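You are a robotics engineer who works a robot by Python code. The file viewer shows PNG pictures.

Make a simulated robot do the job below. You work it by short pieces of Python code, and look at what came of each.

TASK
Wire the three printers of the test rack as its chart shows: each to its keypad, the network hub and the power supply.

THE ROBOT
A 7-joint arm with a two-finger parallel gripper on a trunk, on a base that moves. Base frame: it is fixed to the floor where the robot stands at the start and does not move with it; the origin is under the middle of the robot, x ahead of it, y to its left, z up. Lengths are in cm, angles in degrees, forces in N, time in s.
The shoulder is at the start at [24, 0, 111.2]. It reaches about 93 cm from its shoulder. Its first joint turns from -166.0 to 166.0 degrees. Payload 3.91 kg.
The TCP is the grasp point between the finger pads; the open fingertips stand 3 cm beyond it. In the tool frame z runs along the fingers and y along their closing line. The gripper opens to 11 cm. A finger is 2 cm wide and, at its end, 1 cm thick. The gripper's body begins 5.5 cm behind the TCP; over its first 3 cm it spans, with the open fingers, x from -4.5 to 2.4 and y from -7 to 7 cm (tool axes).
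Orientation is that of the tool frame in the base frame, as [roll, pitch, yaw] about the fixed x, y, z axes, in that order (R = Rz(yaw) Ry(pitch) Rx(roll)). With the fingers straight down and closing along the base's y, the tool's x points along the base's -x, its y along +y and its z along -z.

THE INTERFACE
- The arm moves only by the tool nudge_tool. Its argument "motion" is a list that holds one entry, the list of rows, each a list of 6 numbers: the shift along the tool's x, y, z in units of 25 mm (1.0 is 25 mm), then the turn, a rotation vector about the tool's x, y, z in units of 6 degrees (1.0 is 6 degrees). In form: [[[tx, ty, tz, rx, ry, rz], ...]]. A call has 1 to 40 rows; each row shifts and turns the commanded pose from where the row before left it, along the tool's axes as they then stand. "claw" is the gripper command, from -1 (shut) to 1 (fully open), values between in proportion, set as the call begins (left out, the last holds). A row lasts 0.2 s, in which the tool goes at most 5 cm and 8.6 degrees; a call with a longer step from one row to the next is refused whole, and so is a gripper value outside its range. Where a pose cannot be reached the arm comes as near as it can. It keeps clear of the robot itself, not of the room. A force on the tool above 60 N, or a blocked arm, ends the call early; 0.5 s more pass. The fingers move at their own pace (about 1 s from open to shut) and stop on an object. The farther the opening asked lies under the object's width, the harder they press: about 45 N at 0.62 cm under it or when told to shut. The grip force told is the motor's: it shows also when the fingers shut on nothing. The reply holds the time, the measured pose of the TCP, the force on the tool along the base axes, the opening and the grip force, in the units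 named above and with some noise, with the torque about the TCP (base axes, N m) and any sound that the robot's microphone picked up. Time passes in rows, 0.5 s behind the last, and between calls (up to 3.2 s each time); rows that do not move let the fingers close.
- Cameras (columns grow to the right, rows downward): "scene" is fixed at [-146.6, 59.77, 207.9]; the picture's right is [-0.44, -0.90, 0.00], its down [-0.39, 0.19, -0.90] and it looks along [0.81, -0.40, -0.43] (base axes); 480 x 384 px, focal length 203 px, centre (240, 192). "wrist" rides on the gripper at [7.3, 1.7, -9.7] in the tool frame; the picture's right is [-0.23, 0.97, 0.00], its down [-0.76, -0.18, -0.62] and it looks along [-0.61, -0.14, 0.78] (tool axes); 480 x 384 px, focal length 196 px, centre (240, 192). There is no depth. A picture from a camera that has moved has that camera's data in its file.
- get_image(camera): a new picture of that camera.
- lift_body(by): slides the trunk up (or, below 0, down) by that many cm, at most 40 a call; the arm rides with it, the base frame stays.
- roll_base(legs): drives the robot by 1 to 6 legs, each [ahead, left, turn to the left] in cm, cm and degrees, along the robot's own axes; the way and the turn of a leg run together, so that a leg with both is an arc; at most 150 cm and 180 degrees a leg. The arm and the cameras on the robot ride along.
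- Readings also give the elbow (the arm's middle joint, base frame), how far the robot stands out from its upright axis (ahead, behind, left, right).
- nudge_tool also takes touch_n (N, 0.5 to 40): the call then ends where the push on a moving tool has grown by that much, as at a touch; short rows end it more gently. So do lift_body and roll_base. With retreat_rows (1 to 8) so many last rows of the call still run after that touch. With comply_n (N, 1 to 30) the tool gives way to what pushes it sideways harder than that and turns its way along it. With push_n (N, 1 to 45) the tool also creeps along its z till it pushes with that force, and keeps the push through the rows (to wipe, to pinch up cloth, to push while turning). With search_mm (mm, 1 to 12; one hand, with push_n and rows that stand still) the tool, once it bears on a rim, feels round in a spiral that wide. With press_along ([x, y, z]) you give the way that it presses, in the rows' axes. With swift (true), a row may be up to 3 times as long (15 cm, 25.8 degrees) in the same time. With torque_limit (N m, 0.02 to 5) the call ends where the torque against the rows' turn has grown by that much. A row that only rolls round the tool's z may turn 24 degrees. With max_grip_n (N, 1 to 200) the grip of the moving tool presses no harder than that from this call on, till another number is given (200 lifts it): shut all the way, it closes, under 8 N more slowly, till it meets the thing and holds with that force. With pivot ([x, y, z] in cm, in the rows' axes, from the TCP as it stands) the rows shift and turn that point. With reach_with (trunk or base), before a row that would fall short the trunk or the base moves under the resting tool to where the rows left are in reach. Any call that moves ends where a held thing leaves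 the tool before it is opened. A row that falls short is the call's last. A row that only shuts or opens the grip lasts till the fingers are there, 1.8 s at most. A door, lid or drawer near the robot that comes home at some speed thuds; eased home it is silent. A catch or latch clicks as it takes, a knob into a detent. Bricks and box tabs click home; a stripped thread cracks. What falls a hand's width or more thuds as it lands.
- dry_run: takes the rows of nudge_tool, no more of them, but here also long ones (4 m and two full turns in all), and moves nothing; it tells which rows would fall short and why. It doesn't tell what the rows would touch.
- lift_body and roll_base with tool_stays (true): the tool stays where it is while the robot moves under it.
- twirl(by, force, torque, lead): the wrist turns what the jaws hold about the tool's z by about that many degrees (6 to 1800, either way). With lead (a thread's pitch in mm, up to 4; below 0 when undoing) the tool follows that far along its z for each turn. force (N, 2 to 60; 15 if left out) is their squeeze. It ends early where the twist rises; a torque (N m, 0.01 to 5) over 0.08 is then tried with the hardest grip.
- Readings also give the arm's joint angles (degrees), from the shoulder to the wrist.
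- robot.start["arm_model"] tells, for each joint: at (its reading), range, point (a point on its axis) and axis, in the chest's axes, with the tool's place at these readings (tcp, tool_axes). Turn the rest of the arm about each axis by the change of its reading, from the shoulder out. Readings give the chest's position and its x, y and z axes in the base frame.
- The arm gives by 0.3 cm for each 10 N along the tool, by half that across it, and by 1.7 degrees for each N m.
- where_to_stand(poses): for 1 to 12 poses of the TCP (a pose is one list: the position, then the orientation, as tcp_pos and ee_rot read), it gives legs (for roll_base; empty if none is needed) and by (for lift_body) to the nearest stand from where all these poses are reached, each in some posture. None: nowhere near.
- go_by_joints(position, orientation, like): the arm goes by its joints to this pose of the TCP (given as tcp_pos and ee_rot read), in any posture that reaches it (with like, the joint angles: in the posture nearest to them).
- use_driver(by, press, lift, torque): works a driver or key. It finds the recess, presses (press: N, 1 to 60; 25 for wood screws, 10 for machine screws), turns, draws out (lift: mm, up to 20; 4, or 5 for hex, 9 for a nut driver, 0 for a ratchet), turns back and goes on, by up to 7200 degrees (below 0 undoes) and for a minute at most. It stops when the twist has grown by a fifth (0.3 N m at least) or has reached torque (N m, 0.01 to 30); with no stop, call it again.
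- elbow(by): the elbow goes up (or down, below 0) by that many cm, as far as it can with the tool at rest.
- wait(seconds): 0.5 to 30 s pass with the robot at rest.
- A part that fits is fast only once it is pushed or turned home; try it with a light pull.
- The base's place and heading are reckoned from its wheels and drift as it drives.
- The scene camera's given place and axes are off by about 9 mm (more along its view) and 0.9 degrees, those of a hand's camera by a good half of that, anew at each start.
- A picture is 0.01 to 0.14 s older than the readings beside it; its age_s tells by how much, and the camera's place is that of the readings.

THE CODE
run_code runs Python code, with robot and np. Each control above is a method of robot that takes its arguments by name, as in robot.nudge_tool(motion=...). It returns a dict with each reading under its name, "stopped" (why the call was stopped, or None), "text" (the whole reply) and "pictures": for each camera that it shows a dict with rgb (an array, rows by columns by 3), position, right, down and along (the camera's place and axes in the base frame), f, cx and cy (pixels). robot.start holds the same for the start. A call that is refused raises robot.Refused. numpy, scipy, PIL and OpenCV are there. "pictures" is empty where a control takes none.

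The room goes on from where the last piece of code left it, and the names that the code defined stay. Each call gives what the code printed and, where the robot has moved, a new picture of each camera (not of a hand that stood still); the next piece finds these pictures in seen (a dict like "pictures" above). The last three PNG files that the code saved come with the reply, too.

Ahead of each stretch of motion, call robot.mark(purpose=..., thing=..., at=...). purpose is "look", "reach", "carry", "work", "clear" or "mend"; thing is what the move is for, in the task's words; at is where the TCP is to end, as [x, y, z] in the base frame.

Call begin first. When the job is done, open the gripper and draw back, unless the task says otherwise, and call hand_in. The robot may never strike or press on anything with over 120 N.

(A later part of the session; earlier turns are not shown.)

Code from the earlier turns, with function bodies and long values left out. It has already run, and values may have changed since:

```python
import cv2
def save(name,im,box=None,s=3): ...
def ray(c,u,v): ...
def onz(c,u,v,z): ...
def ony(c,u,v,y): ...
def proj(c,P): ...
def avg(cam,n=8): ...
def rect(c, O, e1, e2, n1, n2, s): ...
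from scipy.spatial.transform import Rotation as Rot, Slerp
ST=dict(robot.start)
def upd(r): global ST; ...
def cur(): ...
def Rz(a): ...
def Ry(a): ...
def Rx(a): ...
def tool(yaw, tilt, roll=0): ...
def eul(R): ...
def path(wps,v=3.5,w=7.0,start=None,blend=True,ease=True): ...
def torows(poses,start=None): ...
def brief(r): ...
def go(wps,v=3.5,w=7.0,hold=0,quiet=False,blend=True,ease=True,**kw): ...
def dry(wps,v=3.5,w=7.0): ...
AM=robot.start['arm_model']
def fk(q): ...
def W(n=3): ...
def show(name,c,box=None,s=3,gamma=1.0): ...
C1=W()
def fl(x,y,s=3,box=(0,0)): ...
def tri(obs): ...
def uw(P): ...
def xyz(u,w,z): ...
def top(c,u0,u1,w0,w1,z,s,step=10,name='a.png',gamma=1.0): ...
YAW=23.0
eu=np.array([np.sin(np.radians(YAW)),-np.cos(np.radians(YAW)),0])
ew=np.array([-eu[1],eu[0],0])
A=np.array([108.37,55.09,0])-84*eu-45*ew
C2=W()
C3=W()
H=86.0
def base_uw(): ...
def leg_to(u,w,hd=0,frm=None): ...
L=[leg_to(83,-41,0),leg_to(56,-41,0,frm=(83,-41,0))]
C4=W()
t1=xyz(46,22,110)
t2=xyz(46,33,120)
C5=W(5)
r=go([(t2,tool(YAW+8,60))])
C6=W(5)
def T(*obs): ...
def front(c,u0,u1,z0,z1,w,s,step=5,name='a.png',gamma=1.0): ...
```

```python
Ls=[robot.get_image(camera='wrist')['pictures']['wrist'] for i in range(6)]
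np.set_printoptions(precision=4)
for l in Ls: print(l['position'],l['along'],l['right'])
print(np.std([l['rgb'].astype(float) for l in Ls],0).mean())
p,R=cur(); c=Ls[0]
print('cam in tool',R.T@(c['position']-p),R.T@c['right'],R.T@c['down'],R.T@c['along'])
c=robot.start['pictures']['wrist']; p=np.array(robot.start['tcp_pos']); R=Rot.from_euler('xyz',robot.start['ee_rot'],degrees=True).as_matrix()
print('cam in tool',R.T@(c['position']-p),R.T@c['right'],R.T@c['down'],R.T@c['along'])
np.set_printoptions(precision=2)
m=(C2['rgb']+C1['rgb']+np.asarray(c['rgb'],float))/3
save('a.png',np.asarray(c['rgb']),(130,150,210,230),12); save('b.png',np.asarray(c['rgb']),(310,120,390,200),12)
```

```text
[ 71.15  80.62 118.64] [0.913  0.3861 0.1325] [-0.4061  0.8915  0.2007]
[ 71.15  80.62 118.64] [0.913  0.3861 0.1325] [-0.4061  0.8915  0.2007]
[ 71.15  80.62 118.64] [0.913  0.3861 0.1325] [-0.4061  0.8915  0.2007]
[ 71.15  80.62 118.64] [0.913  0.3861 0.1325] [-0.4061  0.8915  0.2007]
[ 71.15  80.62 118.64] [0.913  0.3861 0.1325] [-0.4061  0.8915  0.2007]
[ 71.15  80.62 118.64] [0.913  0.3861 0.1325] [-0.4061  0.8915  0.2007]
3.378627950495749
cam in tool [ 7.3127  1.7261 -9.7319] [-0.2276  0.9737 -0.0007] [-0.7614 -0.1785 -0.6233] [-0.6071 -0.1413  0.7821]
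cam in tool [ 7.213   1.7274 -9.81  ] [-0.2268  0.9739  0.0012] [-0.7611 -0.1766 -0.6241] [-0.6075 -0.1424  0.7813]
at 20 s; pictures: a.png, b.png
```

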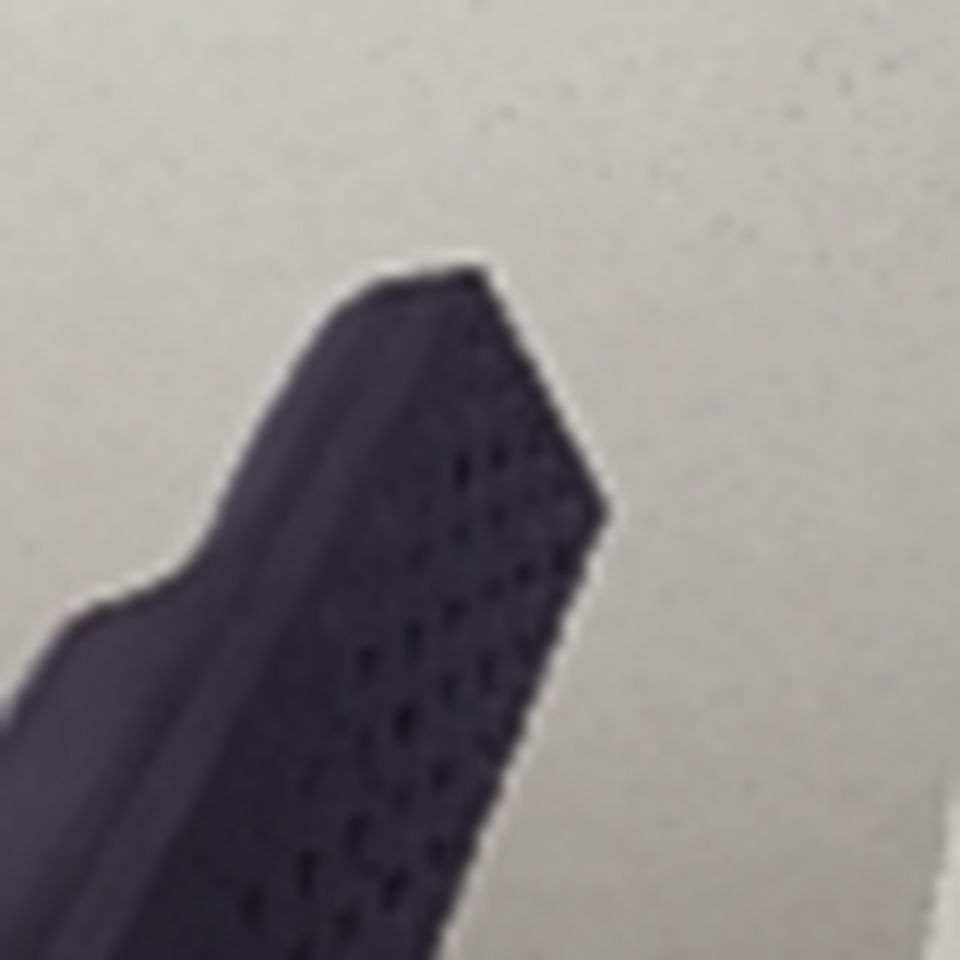

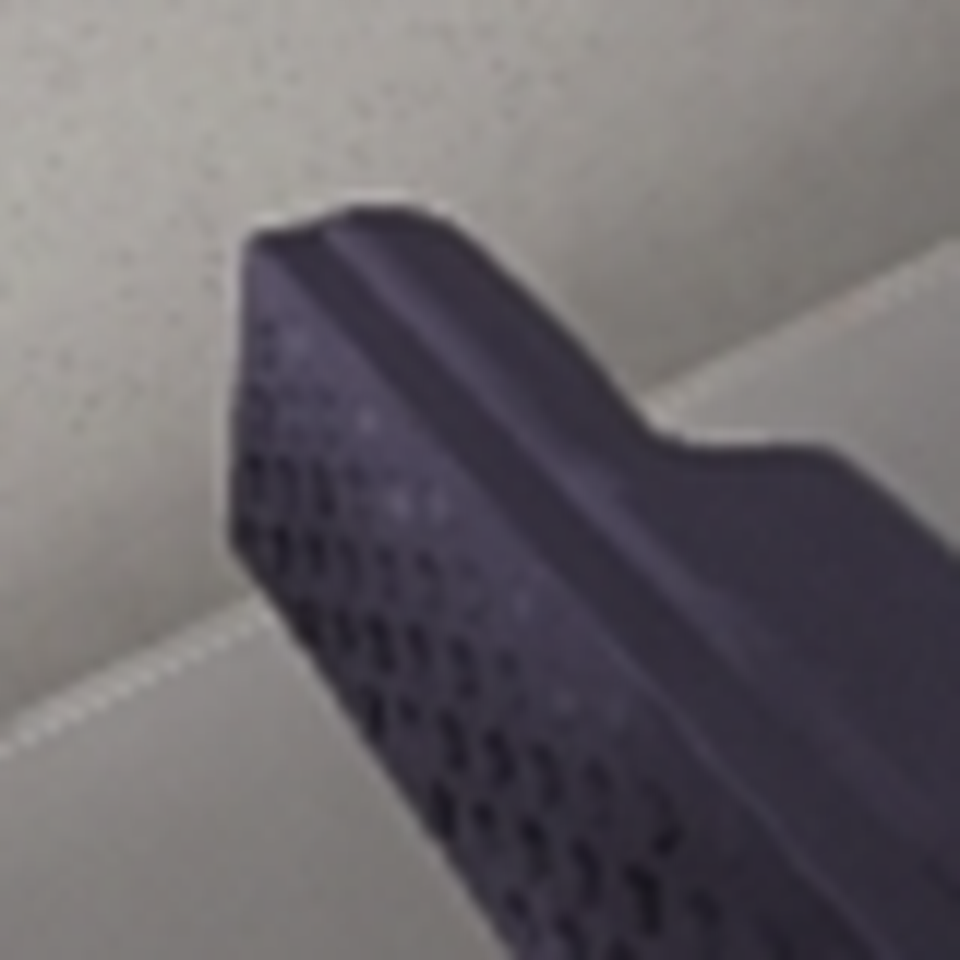

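```python
from scipy.optimize import least_squares
def camR(c): 
    M=np.array([c['right'],c['down'],c['along']]).T; U,_,Vt=np.linalg.svd(M); return U@Vt
HE=[]
def he_add(c,tp,er):
    R=Rot.from_euler('xyz',er,degrees=True).as_matrix(); HE.append((R.T@(c['position']-np.array(tp)),R.T@camR(c)))
he_add(robot.start['pictures']['wrist'],robot.start['tcp_pos'],robot.start['ee_rot'])
for c,tp,er in [(C1,[100.49,46.52,117.76],[180,34.8,-152.8]),(C2,[100.93,8.38,117.29],[180,-4.1,-146.7]),(C3,[79.99,43.32,115.89],[-180,-15.8,-145.4]),(C4,[64.93,70.9,115.84],[179.9,-15.7,-149.5]),(C5,[72.4,81,110.12],[-179.7,28,-146.1]),(C6,[82.39,85.39,120.08],[179.6,59.9,-149.2])]: he_add(c,tp,er)
np.set_printoptions(precision=3)
print(np.array([h[0] for h in HE]))
tN=np.mean([h[0] for h in HE],0); RN=Rot.from_matrix(np.array([h[1] for h in HE])).mean().as_matrix(); print(tN,RN.T)
cN=dict(position=tN,right=RN[:,0],down=RN[:,1],along=RN[:,2],f=196.,cx=240.,cy=192.)
FP=np.array([[1,-5.5,3],[-1,-5.5,3],[1,5.5,3],[-1,5.5,3]],float); FO=np.array([[170.25,172.1],[180.8,192.8],[330.5,139.4],[329,165.4]])
for P,o in zip(FP,FO): print(proj(cN,P),o)
np.set_printoptions(precision=2)
# gripper mask (raw picture)
MASK=np.ones((384,480),np.uint8)
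cv2.fillPoly(MASK,[np.array([[0,384],[36,335],[66,275],[92,256],[128,200],[158,168],[174,167],[186,192],[158,258],[372,230],[324,168],[326,135],[347,133],[385,153],[448,212],[480,228],[480,384]],np.int32)],0)
def projs(c,P):
    q=P-np.array(c['position']); z=q@c['along']
    return np.stack([c['cx']+c['f']*(q@c['right'])/z,c['cy']+c['f']*(q@c['down'])/z],-1),z
def rectf(c,O,e1,e2,n1,n2,s,mask=None):
    jj,ii=np.meshgrid(np.arange(int(n1*s)),np.arange(int(n2*s)))
    P=np.array(O)+jj[...,None]/s*np.array(e1)+ii[...,None]/s*np.array(e2)
    uv,z=projs(c,P); uv[z<=0]=-10
    mx=(uv[...,0]-0.5).astype(np.float32); my=(uv[...,1]-0.5).astype(np.float32)
    g=cv2.remap(np.asarray(c['rgb'],np.float32),mx,my,cv2.INTER_CUBIC)
    m=cv2.remap(MASK if mask is None else mask,mx,my,cv2.INTER_NEAREST)
    m[(mx<1)|(mx>478)|(my<1)|(my>382)]=0
    return g,m,P
def match(ca,cb,O,e1,e2,n1,n2,s=6,ph=13,sr=12,thr=0.88,region=None,nmax=80):
    ga,ma,P=rectf(ca,O,e1,e2,n1,n2,s,ca.get('mask')); gb,mb,_=rectf(cb,O,e1,e2,n1,n2,s,cb.get('mask'))
    ga=cv2.GaussianBlur(np.sqrt(ga.clip(0)).mean(2),(0,0),1.0); gb=cv2.GaussianBlur(np.sqrt(gb.clip(0)).mean(2),(0,0),1.0)
    ok=cv2.erode(ma,np.ones((2*ph+1,)*2,np.uint8),borderValue=0)&cv2.erode(mb,np.ones((2*(ph+3)+1,)*2,np.uint8),borderValue=0)
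    k=ph+sr+1; ok[:k]=0; ok[-k:]=0; ok[:,:k]=0; ok[:,-k:]=0
    if region is not None: ok&=region(P).astype(np.uint8)
    pts=cv2.goodFeaturesToTrack(ga,nmax,0.02,ph,mask=ok,blockSize=9)
    out=[]
    if pts is None: return out
    for x,y in pts[:,0].astype(int):
        t=ga[y-ph:y+ph+1,x-ph:x+ph+1]; S=gb[y-ph-sr:y+ph+sr+1,x-ph-sr:x+ph+sr+1]
        n=cv2.matchTemplate(S,t,cv2.TM_CCOEFF_NORMED); iy,ix=np.unravel_index(n.argmax(),n.shape)
        if n[iy,ix]<thr or min(ix,iy)<1 or max(ix,iy)>2*sr-1: continue
        gx=(n[iy,ix+1]-n[iy,ix-1])/2; gy=(n[iy+1,ix]-n[iy-1,ix])/2
        Hs=np.array([[n[iy,ix+1]-2*n[iy,ix]+n[iy,ix-1],(n[iy+1,ix+1]+n[iy-1,ix-1]-n[iy+1,ix-1]-n[iy-1,ix+1])/4],[0,n[iy+1,ix]-2*n[iy,ix]+n[iy-1,ix]]]); Hs[1,0]=Hs[0,1]
        ev=np.linalg.eigvalsh(-Hs)
        if ev[0]<0.12*ev[1]: continue
        d=-np.linalg.solve(Hs,[gx,gy])
        Pa=P[y,x]; Pb=Pa+((ix-sr+d[0])*np.array(e1)+(iy-sr+d[1])*np.array(e2))/s
        out.append((proj(ca,Pa),proj(cb,Pb),Pa,Pb))
    return out
V={1:C1,2:C2,3:C3,4:C4,5:C5,6:C6}; STAND={1:0,2:0,3:0,4:1,5:1,6:1}
ez=np.array([0,0,1.])
def UW(P): return (P-A)@eu,(P-A)@ew,P[...,2]
M=[]
def addm(a,b,kind,**kw):
    if kind=='card':
        m=match(V[a],V[b],xyz(40,42,85.7),eu,-ew,70,60,region=lambda P:(UW(P)[0]>46)&(UW(P)[0]<94)&(UW(P)[1]<36)&(UW(P)[1]>0)|((UW(P)[0]>46)&(UW(P)[0]<104)&(UW(P)[1]<18)&(UW(P)[1]>0)),**kw)
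    elif kind=='table':
        m=match(V[a],V[b],xyz(0,62,86.3),eu,-ew,170,66,region=lambda P:((UW(P)[0]>90)|(UW(P)[1]<39))&(UW(P)[1]>0),**kw)
    elif kind=='front':
        m=match(V[a],V[b],xyz(0,42,112),eu,-ez,92,32,s=8,region=lambda P:(UW(P)[0]>8)&(UW(P)[0]<82)&(((UW(P)[2]>88.5)&(UW(P)[2]<95.5))|((UW(P)[2]>99.8)&(UW(P)[2]<101.5))|((UW(P)[2]>99.8)&(UW(P)[2]<105)&((abs(UW(P)[0]-31.1)<4.7)|(abs(UW(P)[0]-60)<4.7)))),**kw)
    elif kind=='chart':
        m=match(V[a],V[b],xyz(15,61,135),eu,-ez,60,32,region=lambda P:UW(P)[2]>109,**kw)
    for ua,ub,Pa,Pb in m: M.append((a,b,ua,ub,kind))
    print(a,b,kind,len(m),np.mean([uw(x[3])-uw(x[2]) for x in m],0) if m else '')
for a,b,k in [(2,3,'card'),(3,4,'card'),(4,5,'card'),(3,5,'card'),(2,4,'card'),(1,2,'table'),(2,3,'table'),(1,3,'table'),(3,4,'table'),(4,5,'table'),(1,5,'front'),(5,6,'front'),(1,6,'front'),(1,6,'chart'),(2,1,'front'),(2,5,'front')]: addm(a,b,k)
```

```text
[[ 7.213  1.727 -9.81 ]
 [ 7.396  1.535 -9.963]
 [ 7.412  1.652 -9.635]
 [ 7.267  1.564 -9.656]
 [ 7.177  1.634 -9.707]
 [ 7.29   1.598 -9.627]
 [ 7.313  1.726 -9.732]]
[ 7.295  1.634 -9.733] [[-0.227  0.974  0.001]
 [-0.762 -0.177 -0.623]
 [-0.607 -0.142  0.782]]
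[166.971 167.171] [170.25 172.1 ]
[178.07  187.713] [180.8 192.8]
[317.065 135.356] [330.5 139.4]
[316.752 160.791] [329.  165.4]
2 3 card 3 [ 0.21 -0.    0.  ]
3 4 card 12 [ 0.04 -0.04  0.  ]
4 5 card 4 [ 0.   -0.72  0.  ]
3 5 card 2 [-0.06 -0.87  0.  ]
2 4 card 2 [-0.03  0.01  0.  ]
1 2 table 8 [0.56 0.6  0.  ]
2 3 table 14 [ 0.03 -0.09  0.  ]
1 3 table 0 
3 4 table 12 [-0.43 -0.11  0.  ]
4 5 table 10 [ 0.11 -0.77  0.  ]
1 5 front 8 [ 0.36 -0.   -0.24]
5 6 front 0 
1 6 front 1 [ 0.38  0.   -0.64]
1 6 chart 3 [-1.2   0.   -0.51]
2 1 front 1 [-0.89  0.   -0.98]
2 5 front 1 [-0.57  0.   -1.25]
at 20 s; pictures: none, as the robot has not moved
```

```python
def addman(a,pa,b,pb): M.append((a,b,np.array(fl(*pa)),np.array(fl(*pb)),'man'))
addman(5,(857,480),6,(1043,1000)); addman(5,(817,438),6,(915,858)); addman(5,(598,472),6,(614,950)); addman(5,(1031,551),6,(1393,1107)); addman(1,(94,1038),6,(1393,1107)); addman(1,(105,930),6,(1406,932)); addman(1,(308,732),6,(1123,814))
for a,b,k in [(5,6,'front'),(1,6,'front')]: addm(a,b,k,thr=0.75,ph=9)
def toolpose(c):
    Rt=camR(c)@RN.T; return c['position']-Rt@tN,Rt
def corr(c,x,st=None):
    p,Rt=toolpose(c); Rc=Rt@Rot.from_rotvec(np.radians(x[3:6])).as_matrix()@RN; pc=p+Rt@(tN+x[:3])
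    if st is not None:
        Q=Rz(st[2]); o=xyz(50,40,0); pc=Q@(pc-o)+o+st[0]*eu+st[1]*ew; Rc=Q@Rc
    d=dict(c); d.update(position=pc,right=Rc[:,0],down=Rc[:,1],along=Rc[:,2],f=196.+x[6]); return d
def tri2(ca,ua,cb,ub):
    da=ray(ca,*ua); db=ray(cb,*ub); t=np.linalg.lstsq(np.array([da,-db]).T,cb['position']-ca['position'],rcond=None)[0]
    return (ca['position']+t[0]*da+cb['position']+t[1]*db)/2
def resid(x,ret=False):
    cams={k:corr(V[k],x,x[7:10] if STAND[k]==0 else None) for k in V}
    zc,wf,af,sp,tz=x[10:15]; R=[]
    for a,b,ua,ub,kind in M:
        ca,cb=cams[a],cams[b]
        if kind=='card':
            P=(onz(ca,*ua,zc)+onz(cb,*ub,zc))/2
        else: P=tri2(ca,ua,cb,ub)
        wt=0.5 if kind=='man' else 1
        R+=list((proj(ca,P)-ua)/0.25*wt)+list((proj(cb,P)-ub)/0.25*wt)
        if kind=='front':
            q=uw(P); R.append((q[1]-wf-af*(q[0]-50)/57.3)/0.3)
    c=corr(cN,x); Pf=FP.copy(); Pf[:,1]*=sp/5.5; Pf[:,2]=tz
    for P,o in zip(Pf,FO): R+=list((proj(c,P)-o)/0.5)
    R+=list(x[:3]/0.35)+list(x[3:6]/0.4)+[x[6]/1.0]+list(x[7:10]/np.array([0.5,0.5,0.5]))+[(tz-3)/0.1]
    return np.array(R)
x0=np.r_[np.zeros(10),85.7,42,0,5.8,3]
s=least_squares(resid,x0,loss='soft_l1'); X=s.x
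sd=np.sqrt(np.diag(np.linalg.inv(s.jac.T@s.jac)))
print(X);print(sd); r_=resid(X); print(np.median(abs(r_)),np.sqrt(np.mean(r_**2)),r_[-19:])
```

```text
5 6 front 0 
1 6 front 2 [ 0.4  -0.   -0.68]
[-0.06 -0.51  0.74  0.26  0.46 -0.15 -0.1   0.07 -0.04  0.1  84.93 42.33 -0.21  5.55  2.98]
[0.07 0.03 0.05 0.04 0.13 0.02 0.41 0.05 0.03 0.04 0.06 0.37 0.9  0.05 0.09]
0.3268723462952039 0.728649337923239 [ 0.   -0.79  1.33  0.23  0.39 -0.52  0.32  0.55 -0.18 -1.45  2.11  0.65  1.15 -0.37 -0.1   0.15 -0.09  0.19 -0.23]
at 20 s; pictures: none, as the robot has not moved
```

```python
_res=resid
def resid2(x): return np.r_[_res(x),(x[13]-5.5)/0.02]
s=least_squares(resid2,X,loss='soft_l1'); X=s.x; print(X)
H=84.7
RAW={}
def W(n=4):
    c=avg('wrist',n); he_add(c,ST['tcp_pos'],ST['ee_rot']); k=len(V)+1; V[k]=c; STAND[k]=NST
    d=corr(c,X); d['id']=k; d['grip']=ST['grip_width']; c['grip']=ST['grip_width']; return d
NST=1
K={k:corr(V[k],X,X[7:10] if STAND[k]==0 else None) for k in V}
top(K[5],0,45,18,46,H+1.3,34,step=2,name='a.png')
front(K[5],4,86,83,109,42.3,19,step=2,name='b.png',gamma=0.7)
t=xyz(9.5,29,95)
dry([(xyz(28,26,108),tool(YAW+4,42)),(t,tool(YAW,32)),(xyz(9.5,31.5,88),tool(YAW,32)),(xyz(16.7,33,93),tool(YAW,32)),(xyz(16.7,39,92),tool(YAW,32))])
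```

```text
[-0.12 -0.52  0.75  0.25  0.47 -0.15 -0.31  0.08 -0.04  0.09 84.94 42.36 -0.22  5.51  2.9 ]
would fall short: row 11, 12, 13, 14, 15 (row 11: joint 7 at its end (1 is at the shoulder); short by 1.2 cm and 1.0 degrees; another posture of the arm reaches the last pose; with reach_with the robot looks for a place from which the rows are in reach)
at 20 s; pictures: scene, wrist, a.png, b.png
```

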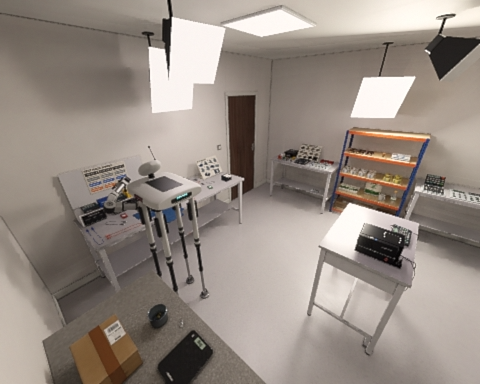

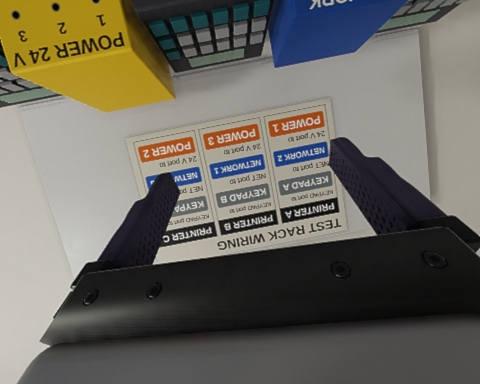

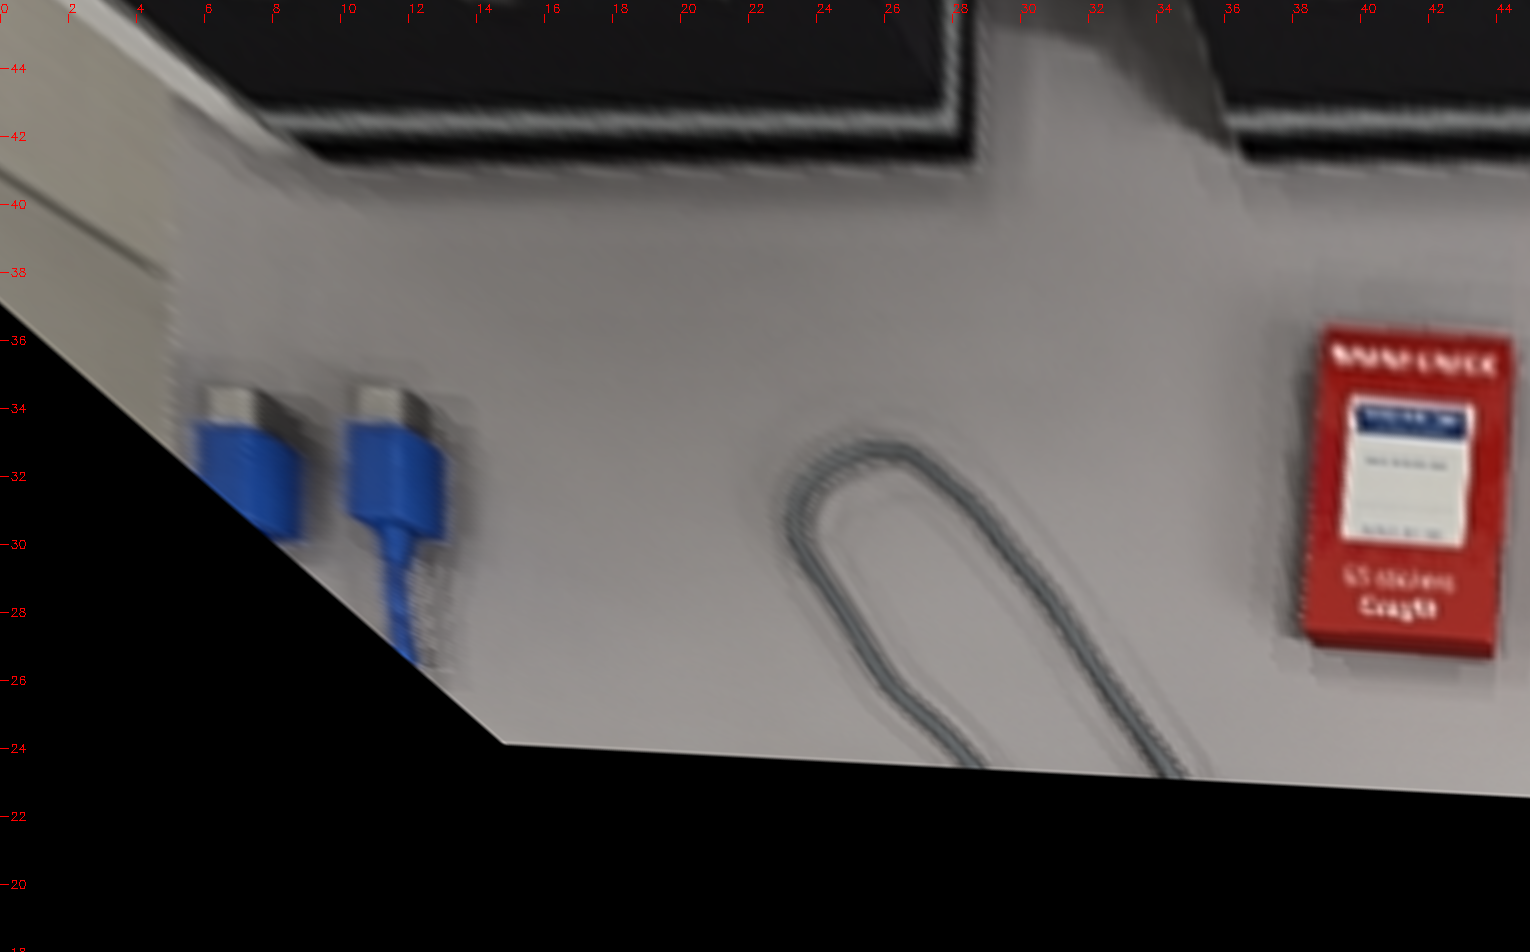

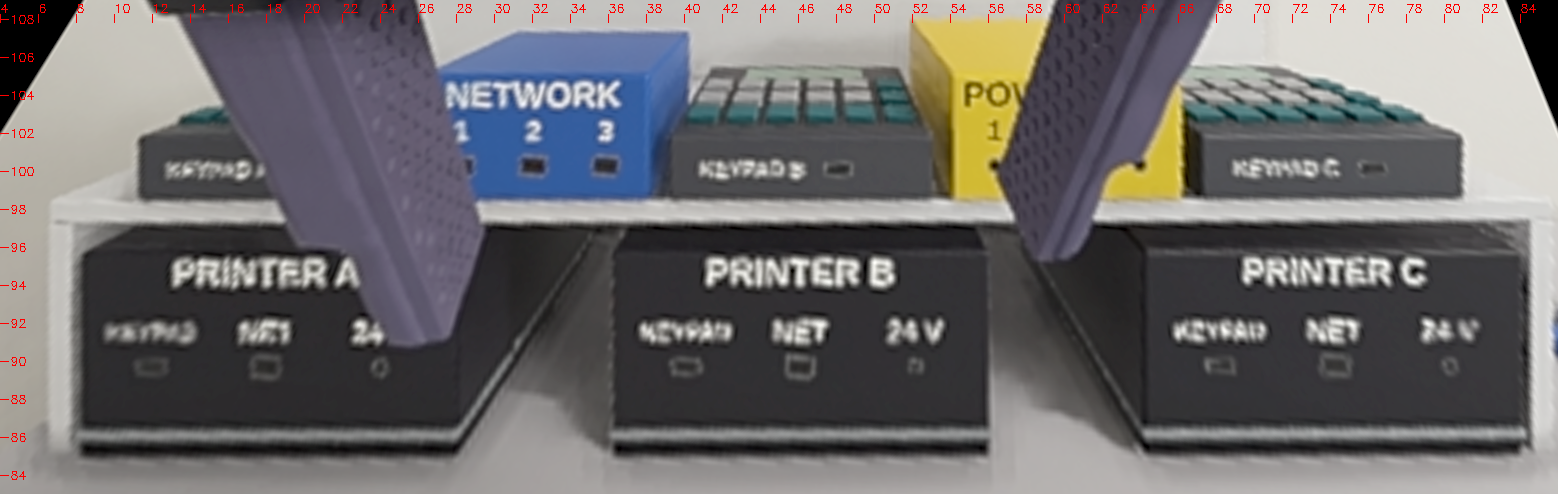

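```python
RNG=np.array(AM['range'])
def chest(base=None,z=None):
    if base is None: return np.array(ST['chest position']),np.array(ST['chest axes']).T
    u,w,h=base; Rc=Rz(YAW+h); return xyz(u,w,ST['chest position'][2] if z is None else z)+Rc@np.array([14.25,0,0]),Rc
def fkw(q,ch=None):
    o,Rc=chest() if ch is None else ch; p,R,pts=fk(q); return o+Rc@p,Rc@R,o+pts@Rc.T
def ik(p,R,q0,q3=None,ch=None):
    def f(q):
        a,B,_=fkw(q,ch); e=list((a-p))+list(np.degrees(Rot.from_matrix(R.T@B).as_rotvec())*0.3)
        e.append(0.2*(q[2]-q3) if q3 is not None else 0); return np.r_[e,(q-q0)*1e-3]
    q0=np.clip(np.array(q0,float),RNG[:,0]+.1,RNG[:,1]-.1)
    s=least_squares(f,q0,bounds=(RNG[:,0],RNG[:,1]),max_nfev=60); return s.x,np.linalg.norm(s.fun[:6])
q=np.array(ST['joint angles']); print(uw(fkw(q)[0]),uw(ST['tcp_pos']),uw(ST['elbow']),ST['chest position'],ST['chest axes'],ST['trunk travel left (down, up)'])
np.set_printoptions(precision=1)
for name,(P,yaw,t) in dict(hover=((11.3,26,99),0,32),pick=((11.3,31,88),0,32),Ap=((24,39,92),0,32),orange=((17,9,88),90,30),grey=((34,18,88),-145,30),N2=((32,39,103),0,10)).items():
    for q3 in (-60,-30,0,30,60):
        qq,e=ik(xyz(*P),tool(YAW+yaw,t),[-50-q3*0.5,110,q3,80,-q3,-60,-20],q3); print(name,qq,round(e,2),uw(fkw(qq)[2][3]))
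```

```text
[ 46.05  33.04 120.05] [ 45.96  32.92 120.08] [ 22.44  -7.87 120.51] [31.15, 52.59, 111.02] [[0.9203, 0.3913, 0.0], [-0.3913, 0.9203, 0.0001], [0.0, -0.0001, 1.0]] [-62.6, 5.6]
hover [ -14.6   71.2  -61.7   91.4   34.  -115.    80. ] 0.39 [ 44.4  15.7 101. ]
hover [ -33.    50.4  -28.7   94.8   -5.6 -115.    52.3] 2.6 [38.5  6.9 90.4]
hover [ -55.9   48.9    1.8   92.1  -31.1 -115.    34.2] 0.78 [31.8 -0.4 90. ]
hover [ -75.3   54.5   30.    91.1  -51.5 -106.6   21.1] 0.0 [26.5 -7.5 92.6]
hover [-92.7  70.1  60.   91.1 -74.5 -87.1  11.2] 0.0 [ 21.6 -15.6 100.4]
pick [ -15.    59.3  -60.    83.2   20.3 -104.3   72.2] 0.0 [44.9 12.9 94.1]
pick [ -30.8   46.6  -30.    83.2   -5.  -106.7   53.8] 0.0 [40.1  6.3 88.5]
pick [ -50.3   42.9    0.    83.2  -24.8 -103.1   39.7] 0.0 [35.3  0.2 87. ]
pick [-69.8  46.6  30.   83.2 -42.7 -95.2  27.8] 0.0 [30.2 -5.7 88.5]
pick [-85.6  59.3  60.   83.2 -62.7 -80.9  17. ] 0.0 [ 24.6 -11.6  94.2]
Ap [   2.8   60.8  -60.    91.1   26.3 -103.6   61.5] 0.0 [54.6 15.4 95. ]
Ap [ -14.5   46.8  -30.    91.1    1.1 -108.3   41.5] 0.0 [47.3  9.9 88.6]
Ap [ -35.4   42.8    0.    91.1  -18.6 -106.    25.8] 0.0 [40.5  5.  87. ]
Ap [-56.3  46.8  30.   91.1 -36.7 -98.9  12. ] 0.0 [33.5  0.1 88.6]
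Ap [-73.6  60.9  60.   91.1 -56.8 -84.5  -1.5] 0.0 [26. -5. 95.]
orange [   3.1   33.7  -60.   125.5   45.2 -105.2   -3.2] 0.0 [54.2  4.5 82.1]
orange [ -21.1   22.   -30.1  125.6   32.3 -115.   -16.6] 0.08 [48.6 -2.5 78.8]
orange [ -46.8   17.    -0.8  126.9   23.2 -115.   -26.6] 1.24 [45.9 -7.6 77.6]
orange [ -74.4   17.4   29.1  127.9   14.8 -115.   -35.2] 1.89 [ 43.4 -11.7  77.6]
orange [-101.9   26.8   60.1  128.3   -0.9 -115.   -50.1] 2.29 [ 38.1 -17.7  79.7]
grey [  19.5   71.8  -81.3  102.1   97.4 -115.  -126.5] 2.12 [ 64.3  16.5 100.3]
grey [  21.    66.   -75.5  103.8   93.8 -115.  -126.4] 4.45 [64.8 15.2 97.2]
grey [  21.2   59.7  -69.2  104.5   90.1 -115.  -127.1] 7.01 [64.5 13.7 94. ]
grey [ -85.8   64.4   74.2  103.5  -93.9 -115.   121.5] 4.36 [ 23.6 -11.3  96.3]
grey [ -84.6   70.2   80.   101.9  -97.6 -115.   121.7] 2.0 [ 22.5 -10.4  99.4]
N2 [  10.8   81.1  -60.    81.8   65.5 -113.3   60.8] 0.0 [ 59.8  18.7 107.2]
N2 [   6.9   70.2  -45.1   84.7   51.9 -115.    53.8] 2.89 [ 57.8  17.7 101.2]
N2 [ -38.8   55.5   15.8   89.4  -29.2 -115.     7.7] 6.14 [37.1  8.2 93.4]
N2 [ -53.1   68.5   41.2   84.   -55.  -115.    -7.4] 2.12 [ 30.    5.5 100.3]
N2 [ -60.1   81.1   60.    81.8  -72.5 -108.2  -14.5] 0.0 [ 26.6   3.5 107.2]
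at 20 s; pictures: none, as the robot has not moved
```

```python
import sys
def explore(P,yaw,t,q3s=(75,90,105,120,135,146,-146,-120,-90),flip=False,ch=None):
    R=tool(YAW+yaw,t)@(Rz(180) if flip else np.eye(3))
    for q3 in q3s:
        sg=np.sign(q3); out=[]
        for br in (1,-1):
            best=None
            for q5,q7 in [(-100,-100),(-100,100),(100,-100),(100,100),(0,0)]:
                qq,e=ik(xyz(*P),R,[-30-40*sg,100,q3,85,q5,70*br,q7],q3,ch)
                if np.sign(qq[5])==br and (best is None or e<best[1]): best=(qq,e)
                if best is not None and best[1]<0.02: break
            if best is not None and best[1]<0.05 and abs(best[0][2]-q3)<2: out.append(best[0])
        if out: print('  ',q3,*[o.round(0) for o in out],'elbow',uw(fkw(out[0],ch)[2][3]).round(0))
for name,(P,yaw,t) in dict(pick=((11.3,31,88),0,32),Ap=((24,39,92),0,32),orange=((17,9,88),90,30),grey=((34,18,88),-145,30),N2=((32,39,103),0,10)).items():
    print(name); explore(P,yaw,t)
```

```text
pick
   75 [ -90.   70.   75.   83.  105.   70. -167.] [-90.  70.  75.  83. -75. -70.  13.] elbow [ 22. -14.  99.]
   90 [ -92.   83.   90.   83.   92.   58. -169.] [-92.  83.  90.  83. -88. -58.  11.] elbow [ 20. -15. 106.]
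   105 [ -90.   96.  105.   83.   76.   44. -168.] [ -90.   96.  105.   83. -104.  -44.   12.] elbow [ 20. -14. 114.]
   120 [ -86.  107.  120.   83.   55.   33. -159.] [ -86.  107.  120.   83. -125.  -33.   21.] elbow [ 22. -11. 120.]
   135 [ -78.  116.  135.   83.   28.   26. -143.] [ -78.  116.  135.   83. -152.  -26.   37.] elbow [ 24.  -8. 124.]
   146 [ -72.  120.  146.   83.    5.   24. -126.] elbow [ 26.  -5. 127.]
   -146 [ -28.  120. -146.   83.  -82.   49.  -76.] [ -28.  120. -146.   83.   98.  -49.  104.] elbow [ 39.  11. 127.]
   -120 [ -15.  107. -120.   83. -102.   67.  -77.] [ -15.  107. -120.   83.   78.  -67.  103.] elbow [ 44.  16. 120.]
   -90 [  -8.   83.  -90.   83. -129.   90.  -88.] [ -8.  83. -90.  83.  51. -90.  92.] elbow [ 47.  18. 106.]
Ap
   75 [-79.  73.  75.  91. -68. -73.  -8.] elbow [ 23.  -7. 101.]
   90 [-81.  88.  90.  91.  99.  59. 168.] [-81.  88.  90.  91. -81. -59. -12.] elbow [ 21.  -8. 109.]
   105 [-79. 102. 105.  91.  84.  44. 168.] [-79. 102. 105.  91. -96. -44. -12.] elbow [ 22.  -7. 118.]
   120 [ -74.  115.  120.   91. -114.  -31.   -7.] elbow [ 25.  -5. 125.]
   135 [ -66.  124.  135.   91.   41.   21. -171.] [ -66.  124.  135.   91. -138.  -21.    8.] elbow [ 29.  -2. 129.]
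   -120 [   3.  115. -120.   91.  -99.   59.  -87.] [   3.  115. -120.   91.   81.  -59.   93.] elbow [ 55.  16. 125.]
   -90 [  10.   88.  -90.   91. -124.   85.  -98.] [ 10.  88. -90.  91.  56. -85.  82.] elbow [ 59.  19. 110.]
orange
   90 [-112.   73.   90.  125.  134.  105.   84.] [-112.   73.   90.  125.  -46. -105.  -96.] elbow [ 23. -27. 100.]
   105 [-108.  101.  105.  125.  118.   81.   67.] [-108.  102.  105.  125.  -62.  -81. -113.] elbow [ 21. -25. 117.]
   120 [-99. 122. 120. 125. 110.  61.  58.] [ -99.  122.  120.  125.  -70.  -61. -122.] elbow [ 25. -19. 129.]
   -120 [   3.  122. -120.  125. -100.   22. -141.] [   3.  122. -120.  125.   80.  -22.   39.] elbow [ 55.  15. 129.]
   -90 [  16.   73.  -90.  125. -114.   71. -161.] [ 16.  73. -90. 125.  66. -71.  19.] elbow [ 62.  17. 100.]
grey
   90 [-83.  81.  90.  99.  74. 109. -56.] [ -83.   81.   90.   99. -106. -109.  124.] elbow [ 21.  -9. 105.]
   105 [-81.  98. 105.  99.  61.  93. -49.] [ -81.   98.  105.   99. -119.  -93.  131.] elbow [ 21.  -8. 115.]
   120 [-74. 113. 120.  99.  47.  81. -40.] [ -74.  113.  120.   99. -133.  -81.  140.] elbow [ 24.  -5. 123.]
   135 [-66. 123. 135.  99.  34.  72. -30.] [ -66.  123.  135.   99. -146.  -72.  150.] elbow [ 28.  -2. 128.]
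   -120 [   9.  113. -120.   99.  -49.   82.   36.] [   9.  113. -120.   99.  131.  -82. -144.] elbow [ 58.  17. 123.]
   -90 [ 17.  81. -90.  99. -76. 111.  52.] [  17.   81.  -90.   99.  104. -111. -128.] elbow [ 63.  18. 105.]
N2
   75 [-65.  93.  75.  82.  92.  96. 163.] [-65.  93.  75.  82. -88. -96. -17.] elbow [ 25.   1. 114.]
   90 [-67. 106.  90.  82.  77.  83. 164.] [ -67.  106.   90.   82. -103.  -83.  -16.] elbow [ 26.  -0. 121.]
   105 [-65. 118. 105.  82.  62.  71. 169.] [ -65.  118.  105.   82. -118.  -71.  -11.] elbow [ 28.  -0. 127.]
   -90 [  17.  106.  -90.   82.  -83.   88. -115.] [ 17. 106. -90.  82.  97. -88.  65.] elbow [ 63.  17. 121.]
at 20 s; pictures: none, as the robot has not moved
```

```python
q0=np.array(ST['joint angles'])
Rh=tool(YAW,30); Ph=xyz(11.3,24,100)
q1,e=ik(Ph,Rh,[-88,112,105,85,-110,-55,10],105); print(q1,e)
for s_ in np.linspace(0,1,11):
    p,R,pts=fkw(q0+(q1-q0)*s_); print(round(s_,1),'tcp',uw(p),'tip',uw(p+3*R[:,2]),'cam',uw(p+R@tN),'elb',uw(pts[3]),'wr',uw(pts[5]))
```

```text
[-100.2  115.1  105.    92.7 -125.   -46.5   19.2] 0.0001327437367016292
0.0 tcp [ 46.  33. 120.] tip [ 45.7  35.6 118.6] cam [ 46.1  20.9 118.6] elb [ 22.5  -7.7 120.6] wr [ 48.6  15.5 130.3]
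0.1 tcp [ 49.7  31.9 115.1] tip [ 50.2  34.  113.1] cam [ 49.6  19.8 116.8] elb [ 22.4  -8.8 121.1] wr [ 45.9  17.5 129.2]
0.2 tcp [ 52.7  30.9 114.4] tip [ 54.2  32.6 112.4] cam [ 52.3  19.5 118.9] elb [ 22.3  -9.9 121.6] wr [ 42.8  19.1 128. ]
0.3 tcp [ 53.4  31.7 116.8] tip [ 55.5  33.4 115.4] cam [ 52.1  21.6 123.6] elb [ 22.2 -11.1 122.1] wr [ 39.4  20.4 126.6]
0.4 tcp [ 50.4  34.6 120.3] tip [ 52.5  36.6 119.5] cam [ 47.6  25.8 128.3] elb [ 22.2 -12.3 122.6] wr [ 35.7  21.1 125.2]
0.5 tcp [ 43.2  38.4 122.2] tip [ 44.9  40.9 122. ] cam [ 38.7  30.4 130.4] elb [ 22.2 -13.5 123.1] wr [ 31.8  21.4 123.8]
0.6 tcp [ 33.2  40.7 121.1] tip [ 34.   43.6 120.9] cam [ 27.4  32.7 128.2] elb [ 22.3 -14.7 123.6] wr [ 27.8  21.  122.3]
0.7 tcp [ 23.   40.1 116.6] tip [ 22.9  43.1 116. ] cam [ 16.8  31.2 122.4] elb [ 22.4 -15.9 124. ] wr [ 23.6  20.1 121. ]
0.8 tcp [ 15.   36.2 110.2] tip [ 14.4  38.8 108.8] cam [  9.9  26.1 114.8] elb [ 22.6 -17.1 124.5] wr [ 19.4  18.6 119.8]
0.9 tcp [ 11.2  30.2 104. ] tip [ 10.6  32.2 101.8] cam [  7.8  19.2 108.2] elb [ 22.8 -18.4 125. ] wr [ 15.3  16.5 118.7]
1.0 tcp [ 11.3  24.  100. ] tip [11.3 25.5 97.4] cam [  9.7  12.8 104.8] elb [ 23.  -19.6 125.4] wr [ 11.3  13.7 117.8]
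at 20 s; pictures: none, as the robot has not moved
```

```python
np.set_printoptions(precision=2)
def mark(purpose,thing,P): robot.mark(purpose=purpose,thing=thing,at=[float(round(x,1)) for x in P])
def FL(a): return [float(x) for x in a]
Ph=xyz(11.3,25,98.5); q1,e=ik(Ph,Rh,q1,105)
mark('reach','blue network cable for printer A',xyz(11.3,30.5,88))
r=upd(robot.go_by_joints(position=FL(Ph),orientation=FL(eul(Rh)),like=FL(q1))); brief(r)
c=W(); K[c['id']]=c; show('a.png',c)
top(c,0,30,22,44,H+1.3,50,step=1,name='b.png')
front(c,4,40,83,104,42.3,40,step=1,name='c.png',gamma=0.7);
```

```text
time_s:25.5 | tcp_pos:[61.56, 114.11, 98.44] | ee_rot:[-179.8, 30.1, -156.9] | ft_force:[-0.1, 0.8, -0.1] | ft_torque:[0.03, 0.02, -0.02] | grip_width:11.0 | grasp_force:0.1 | joint angles:[-99.6, 108.2, 100.7, 91.7, -115.8, -50.0, 14.7] | elbow:[24.61, 87.55, 121.82] | robot x, y, heading:[17.93, 47.07, 23.1] | stopped:None
at 25 s; pictures: scene, wrist, a.png, b.png, c.png
```

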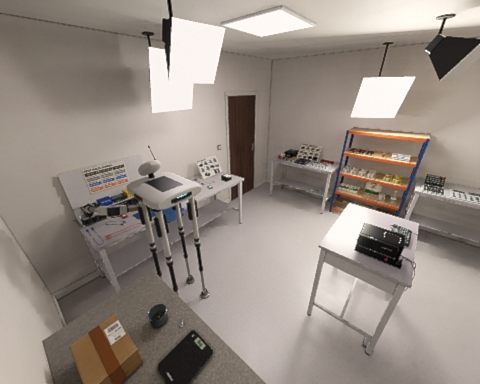

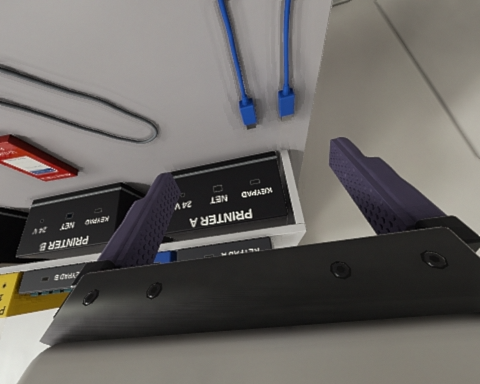

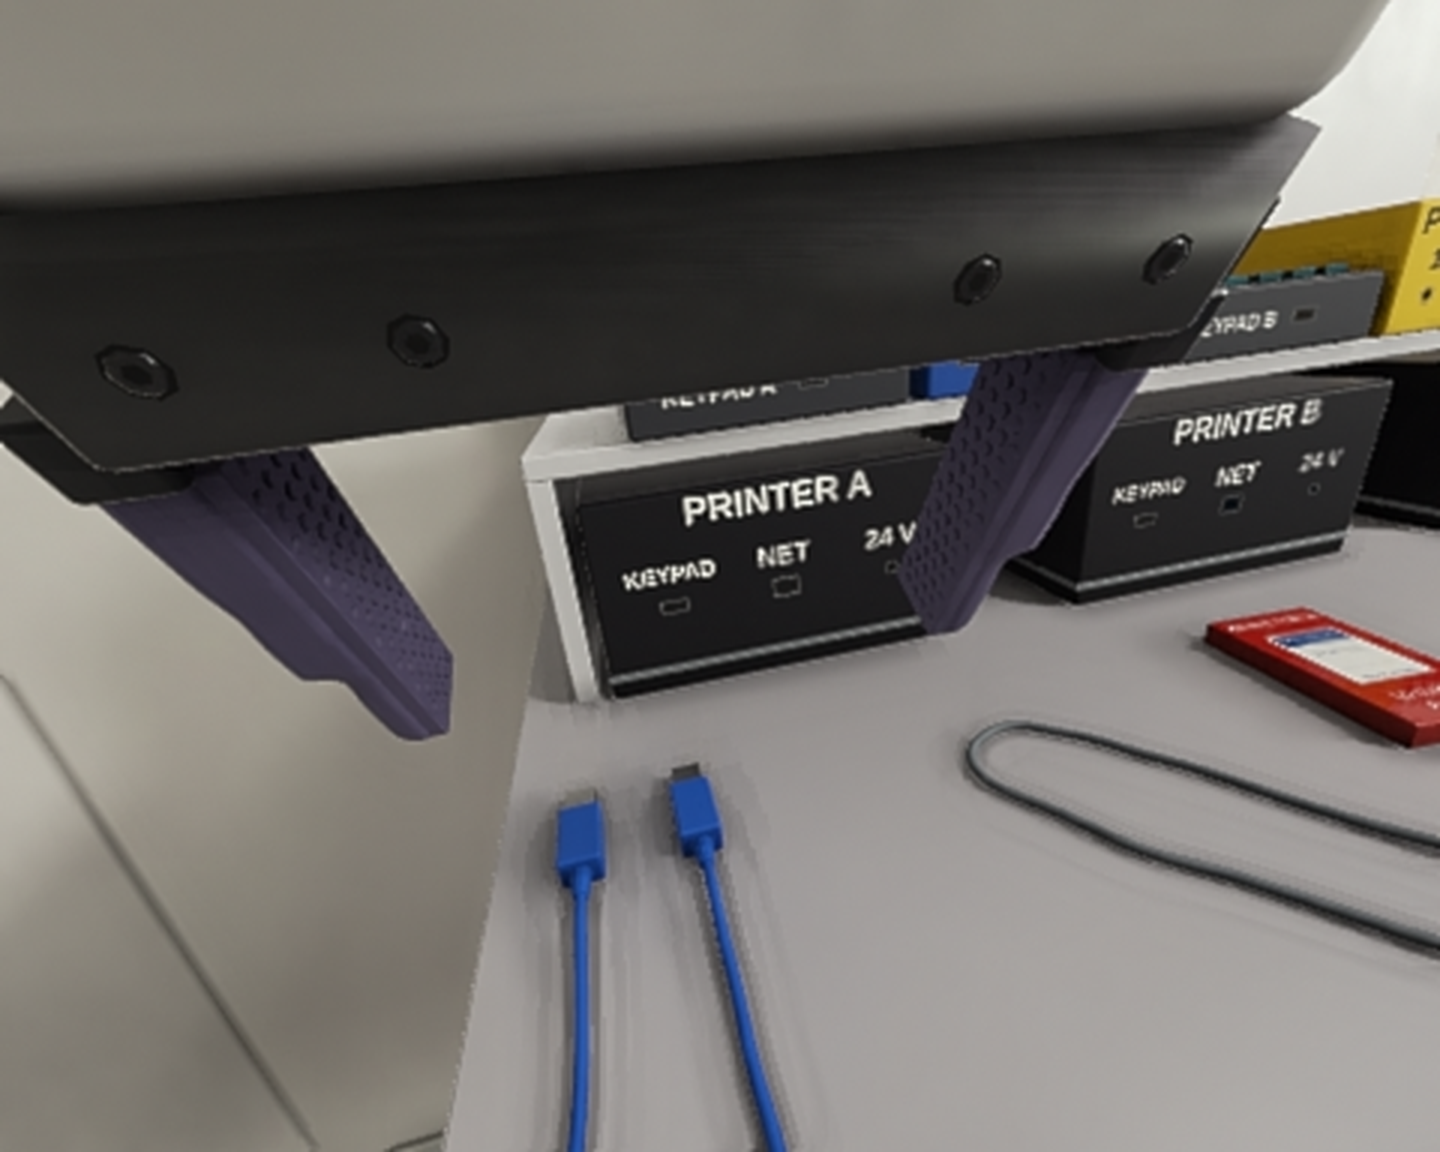

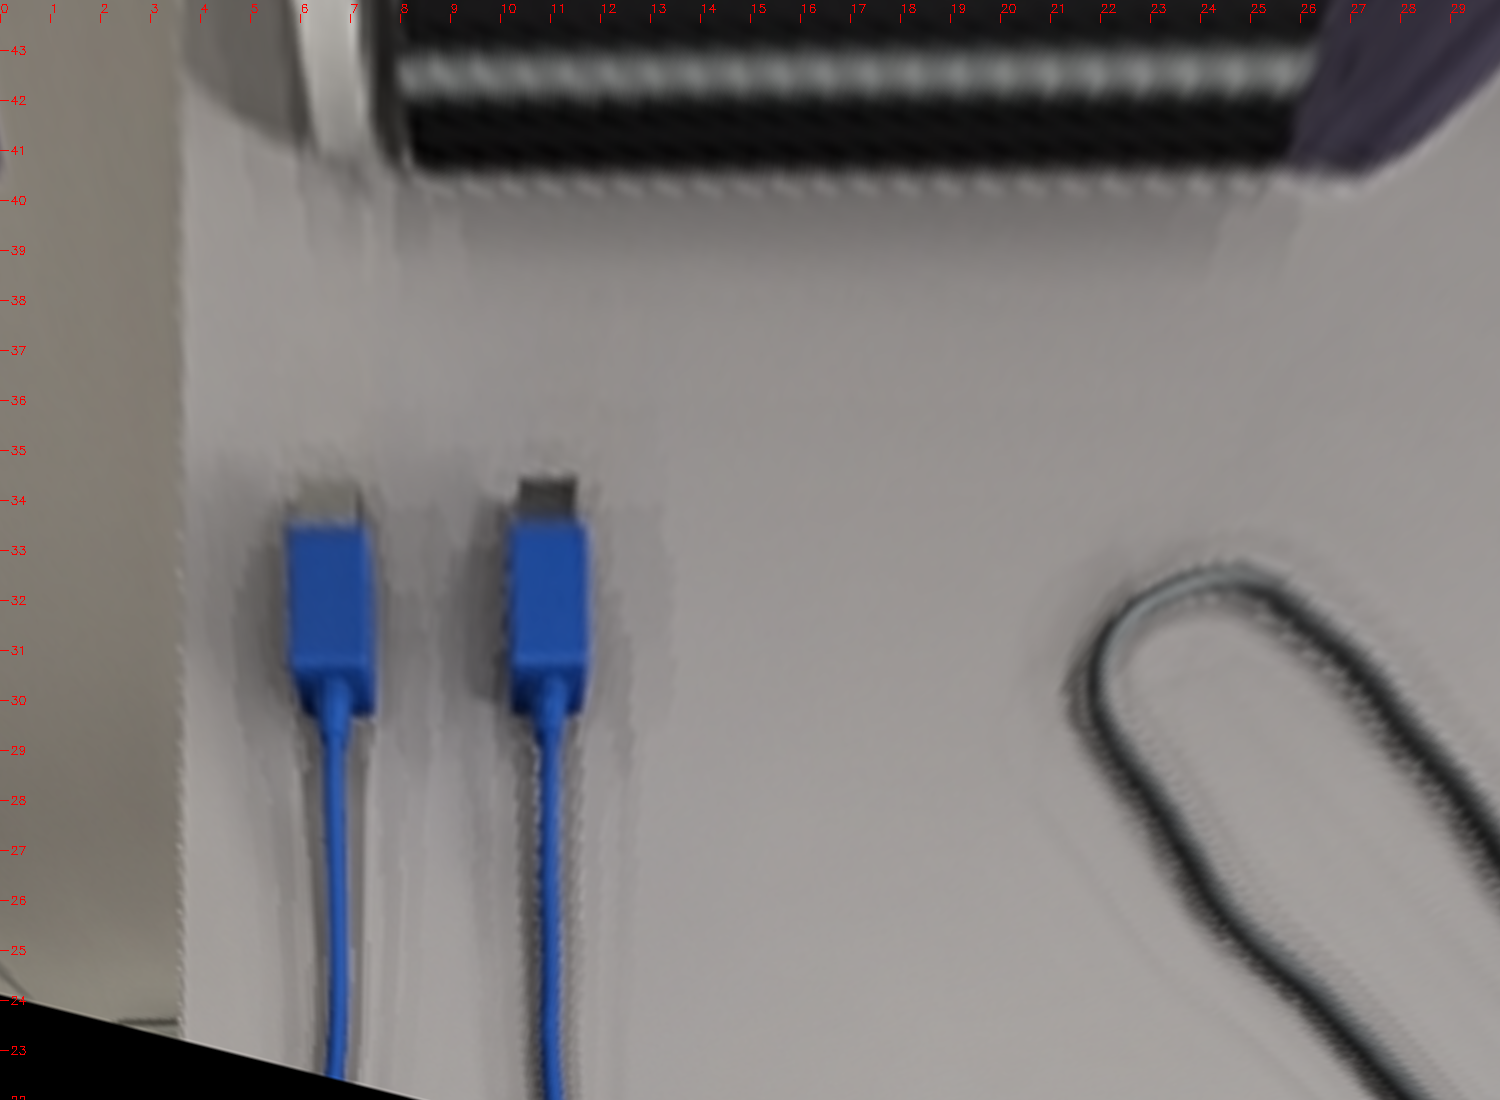

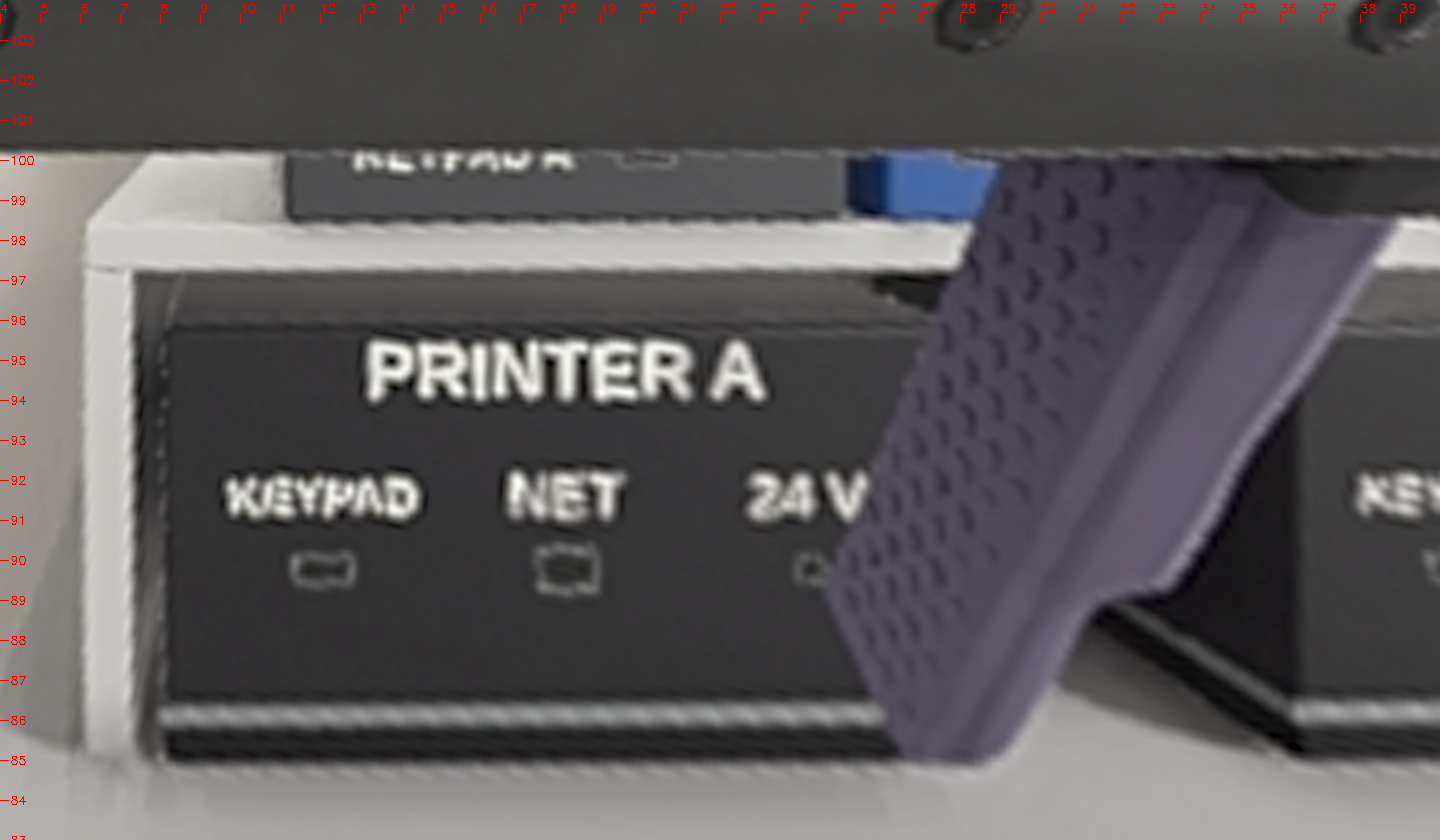

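```python
def addm2(a,b,kind,**kw):
    ca,cb=K[a],K[b]
    if kind=='front':
        m=match(ca,cb,xyz(0,WF,112),eu,-ez,92,32,s=10,region=lambda P:(UW(P)[0]>9)&(UW(P)[0]<82)&(((UW(P)[2]>88.5)&(UW(P)[2]<95))|((UW(P)[2]>99.8)&(UW(P)[2]<101))|((UW(P)[2]>99.8)&(UW(P)[2]<104.5)&((abs(UW(P)[0]-32)<4.5)|(abs(UW(P)[0]-60)<4.5)))),**kw)
    elif kind=='card':
        m=match(ca,cb,xyz(40,42,H+.25),eu,-ew,70,60,region=lambda P:(UW(P)[0]>46)&(UW(P)[0]<94)&(UW(P)[1]<36)&(UW(P)[1]>0),**kw)
    else:
        m=match(ca,cb,xyz(0,62,H+0.8),eu,-ew,170,66,s=8,region=lambda P:((UW(P)[0]>90)|(UW(P)[1]<39))&(UW(P)[1]>0),**kw)
    for ua,ub,Pa,Pb in m: M.append((a,b,ua,ub,kind))
    print(a,b,kind,len(m),np.mean([uw(x[3])-uw(x[2]) for x in m],0) if m else '')
WF=42.3
addm2(5,7,'front',thr=0.85,ph=11); addm2(5,7,'table'); addm2(4,7,'table')
def refit():
    global X,K
    s=least_squares(resid2,X,loss='soft_l1'); X=s.x; print(X, np.median(abs(s.fun)))
    for k in V:
        K[k]=corr(V[k],X,X[7:10] if STAND[k]==0 else None); K[k]['id']=k
refit()
pts=np.array([uw(tri2(K[a],ua,K[b],ub)) for a,b,ua,ub,k in M if k=='front' and (a,b)==(5,7)]); print(pts[np.argsort(pts[:,0])])
show('a.png',K[7],(170,240,260,310),14)
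```

```text
5 7 front 26 [ 0.24 -0.    0.09]
5 7 table 6 [0.54 0.19 0.  ]
4 7 table 0 
[-0.11 -0.53  0.75  0.22  0.43 -0.15 -0.26  0.06 -0.04  0.09 84.94 42.18  0.1   5.51  2.9 ] 0.2634273102592033
[[ 9.86 42.16 91.63]
 [11.3  42.2  91.6 ]
 [11.55 42.16 90.05]
 [14.   42.2  91.92]
 [14.2  42.2  94.32]
 [15.5  42.2  94.41]
 [16.89 42.2  92.01]
 [17.2  42.19 94.32]
 [17.64 42.14 89.85]
 [19.02 42.16 91.92]
 [39.54 42.09 91.48]
 [39.55 42.03 90.14]
 [40.64 42.04 89.83]
 [41.52 42.11 94.46]
 [42.11 42.16 91.72]
 [42.61 42.11 94.46]
 [43.71 42.09 94.47]
 [45.   42.08 92.2 ]
 [45.1  42.09 94.37]
 [46.19 42.1  91.48]
 [46.69 42.09 94.37]
 [47.18 42.1  92.06]
 [48.67 42.08 94.28]
 [50.06 42.07 94.38]
 [51.35 42.1  92.06]
 [53.04 42.08 91.48]]
at 25 s; pictures: a.png
```

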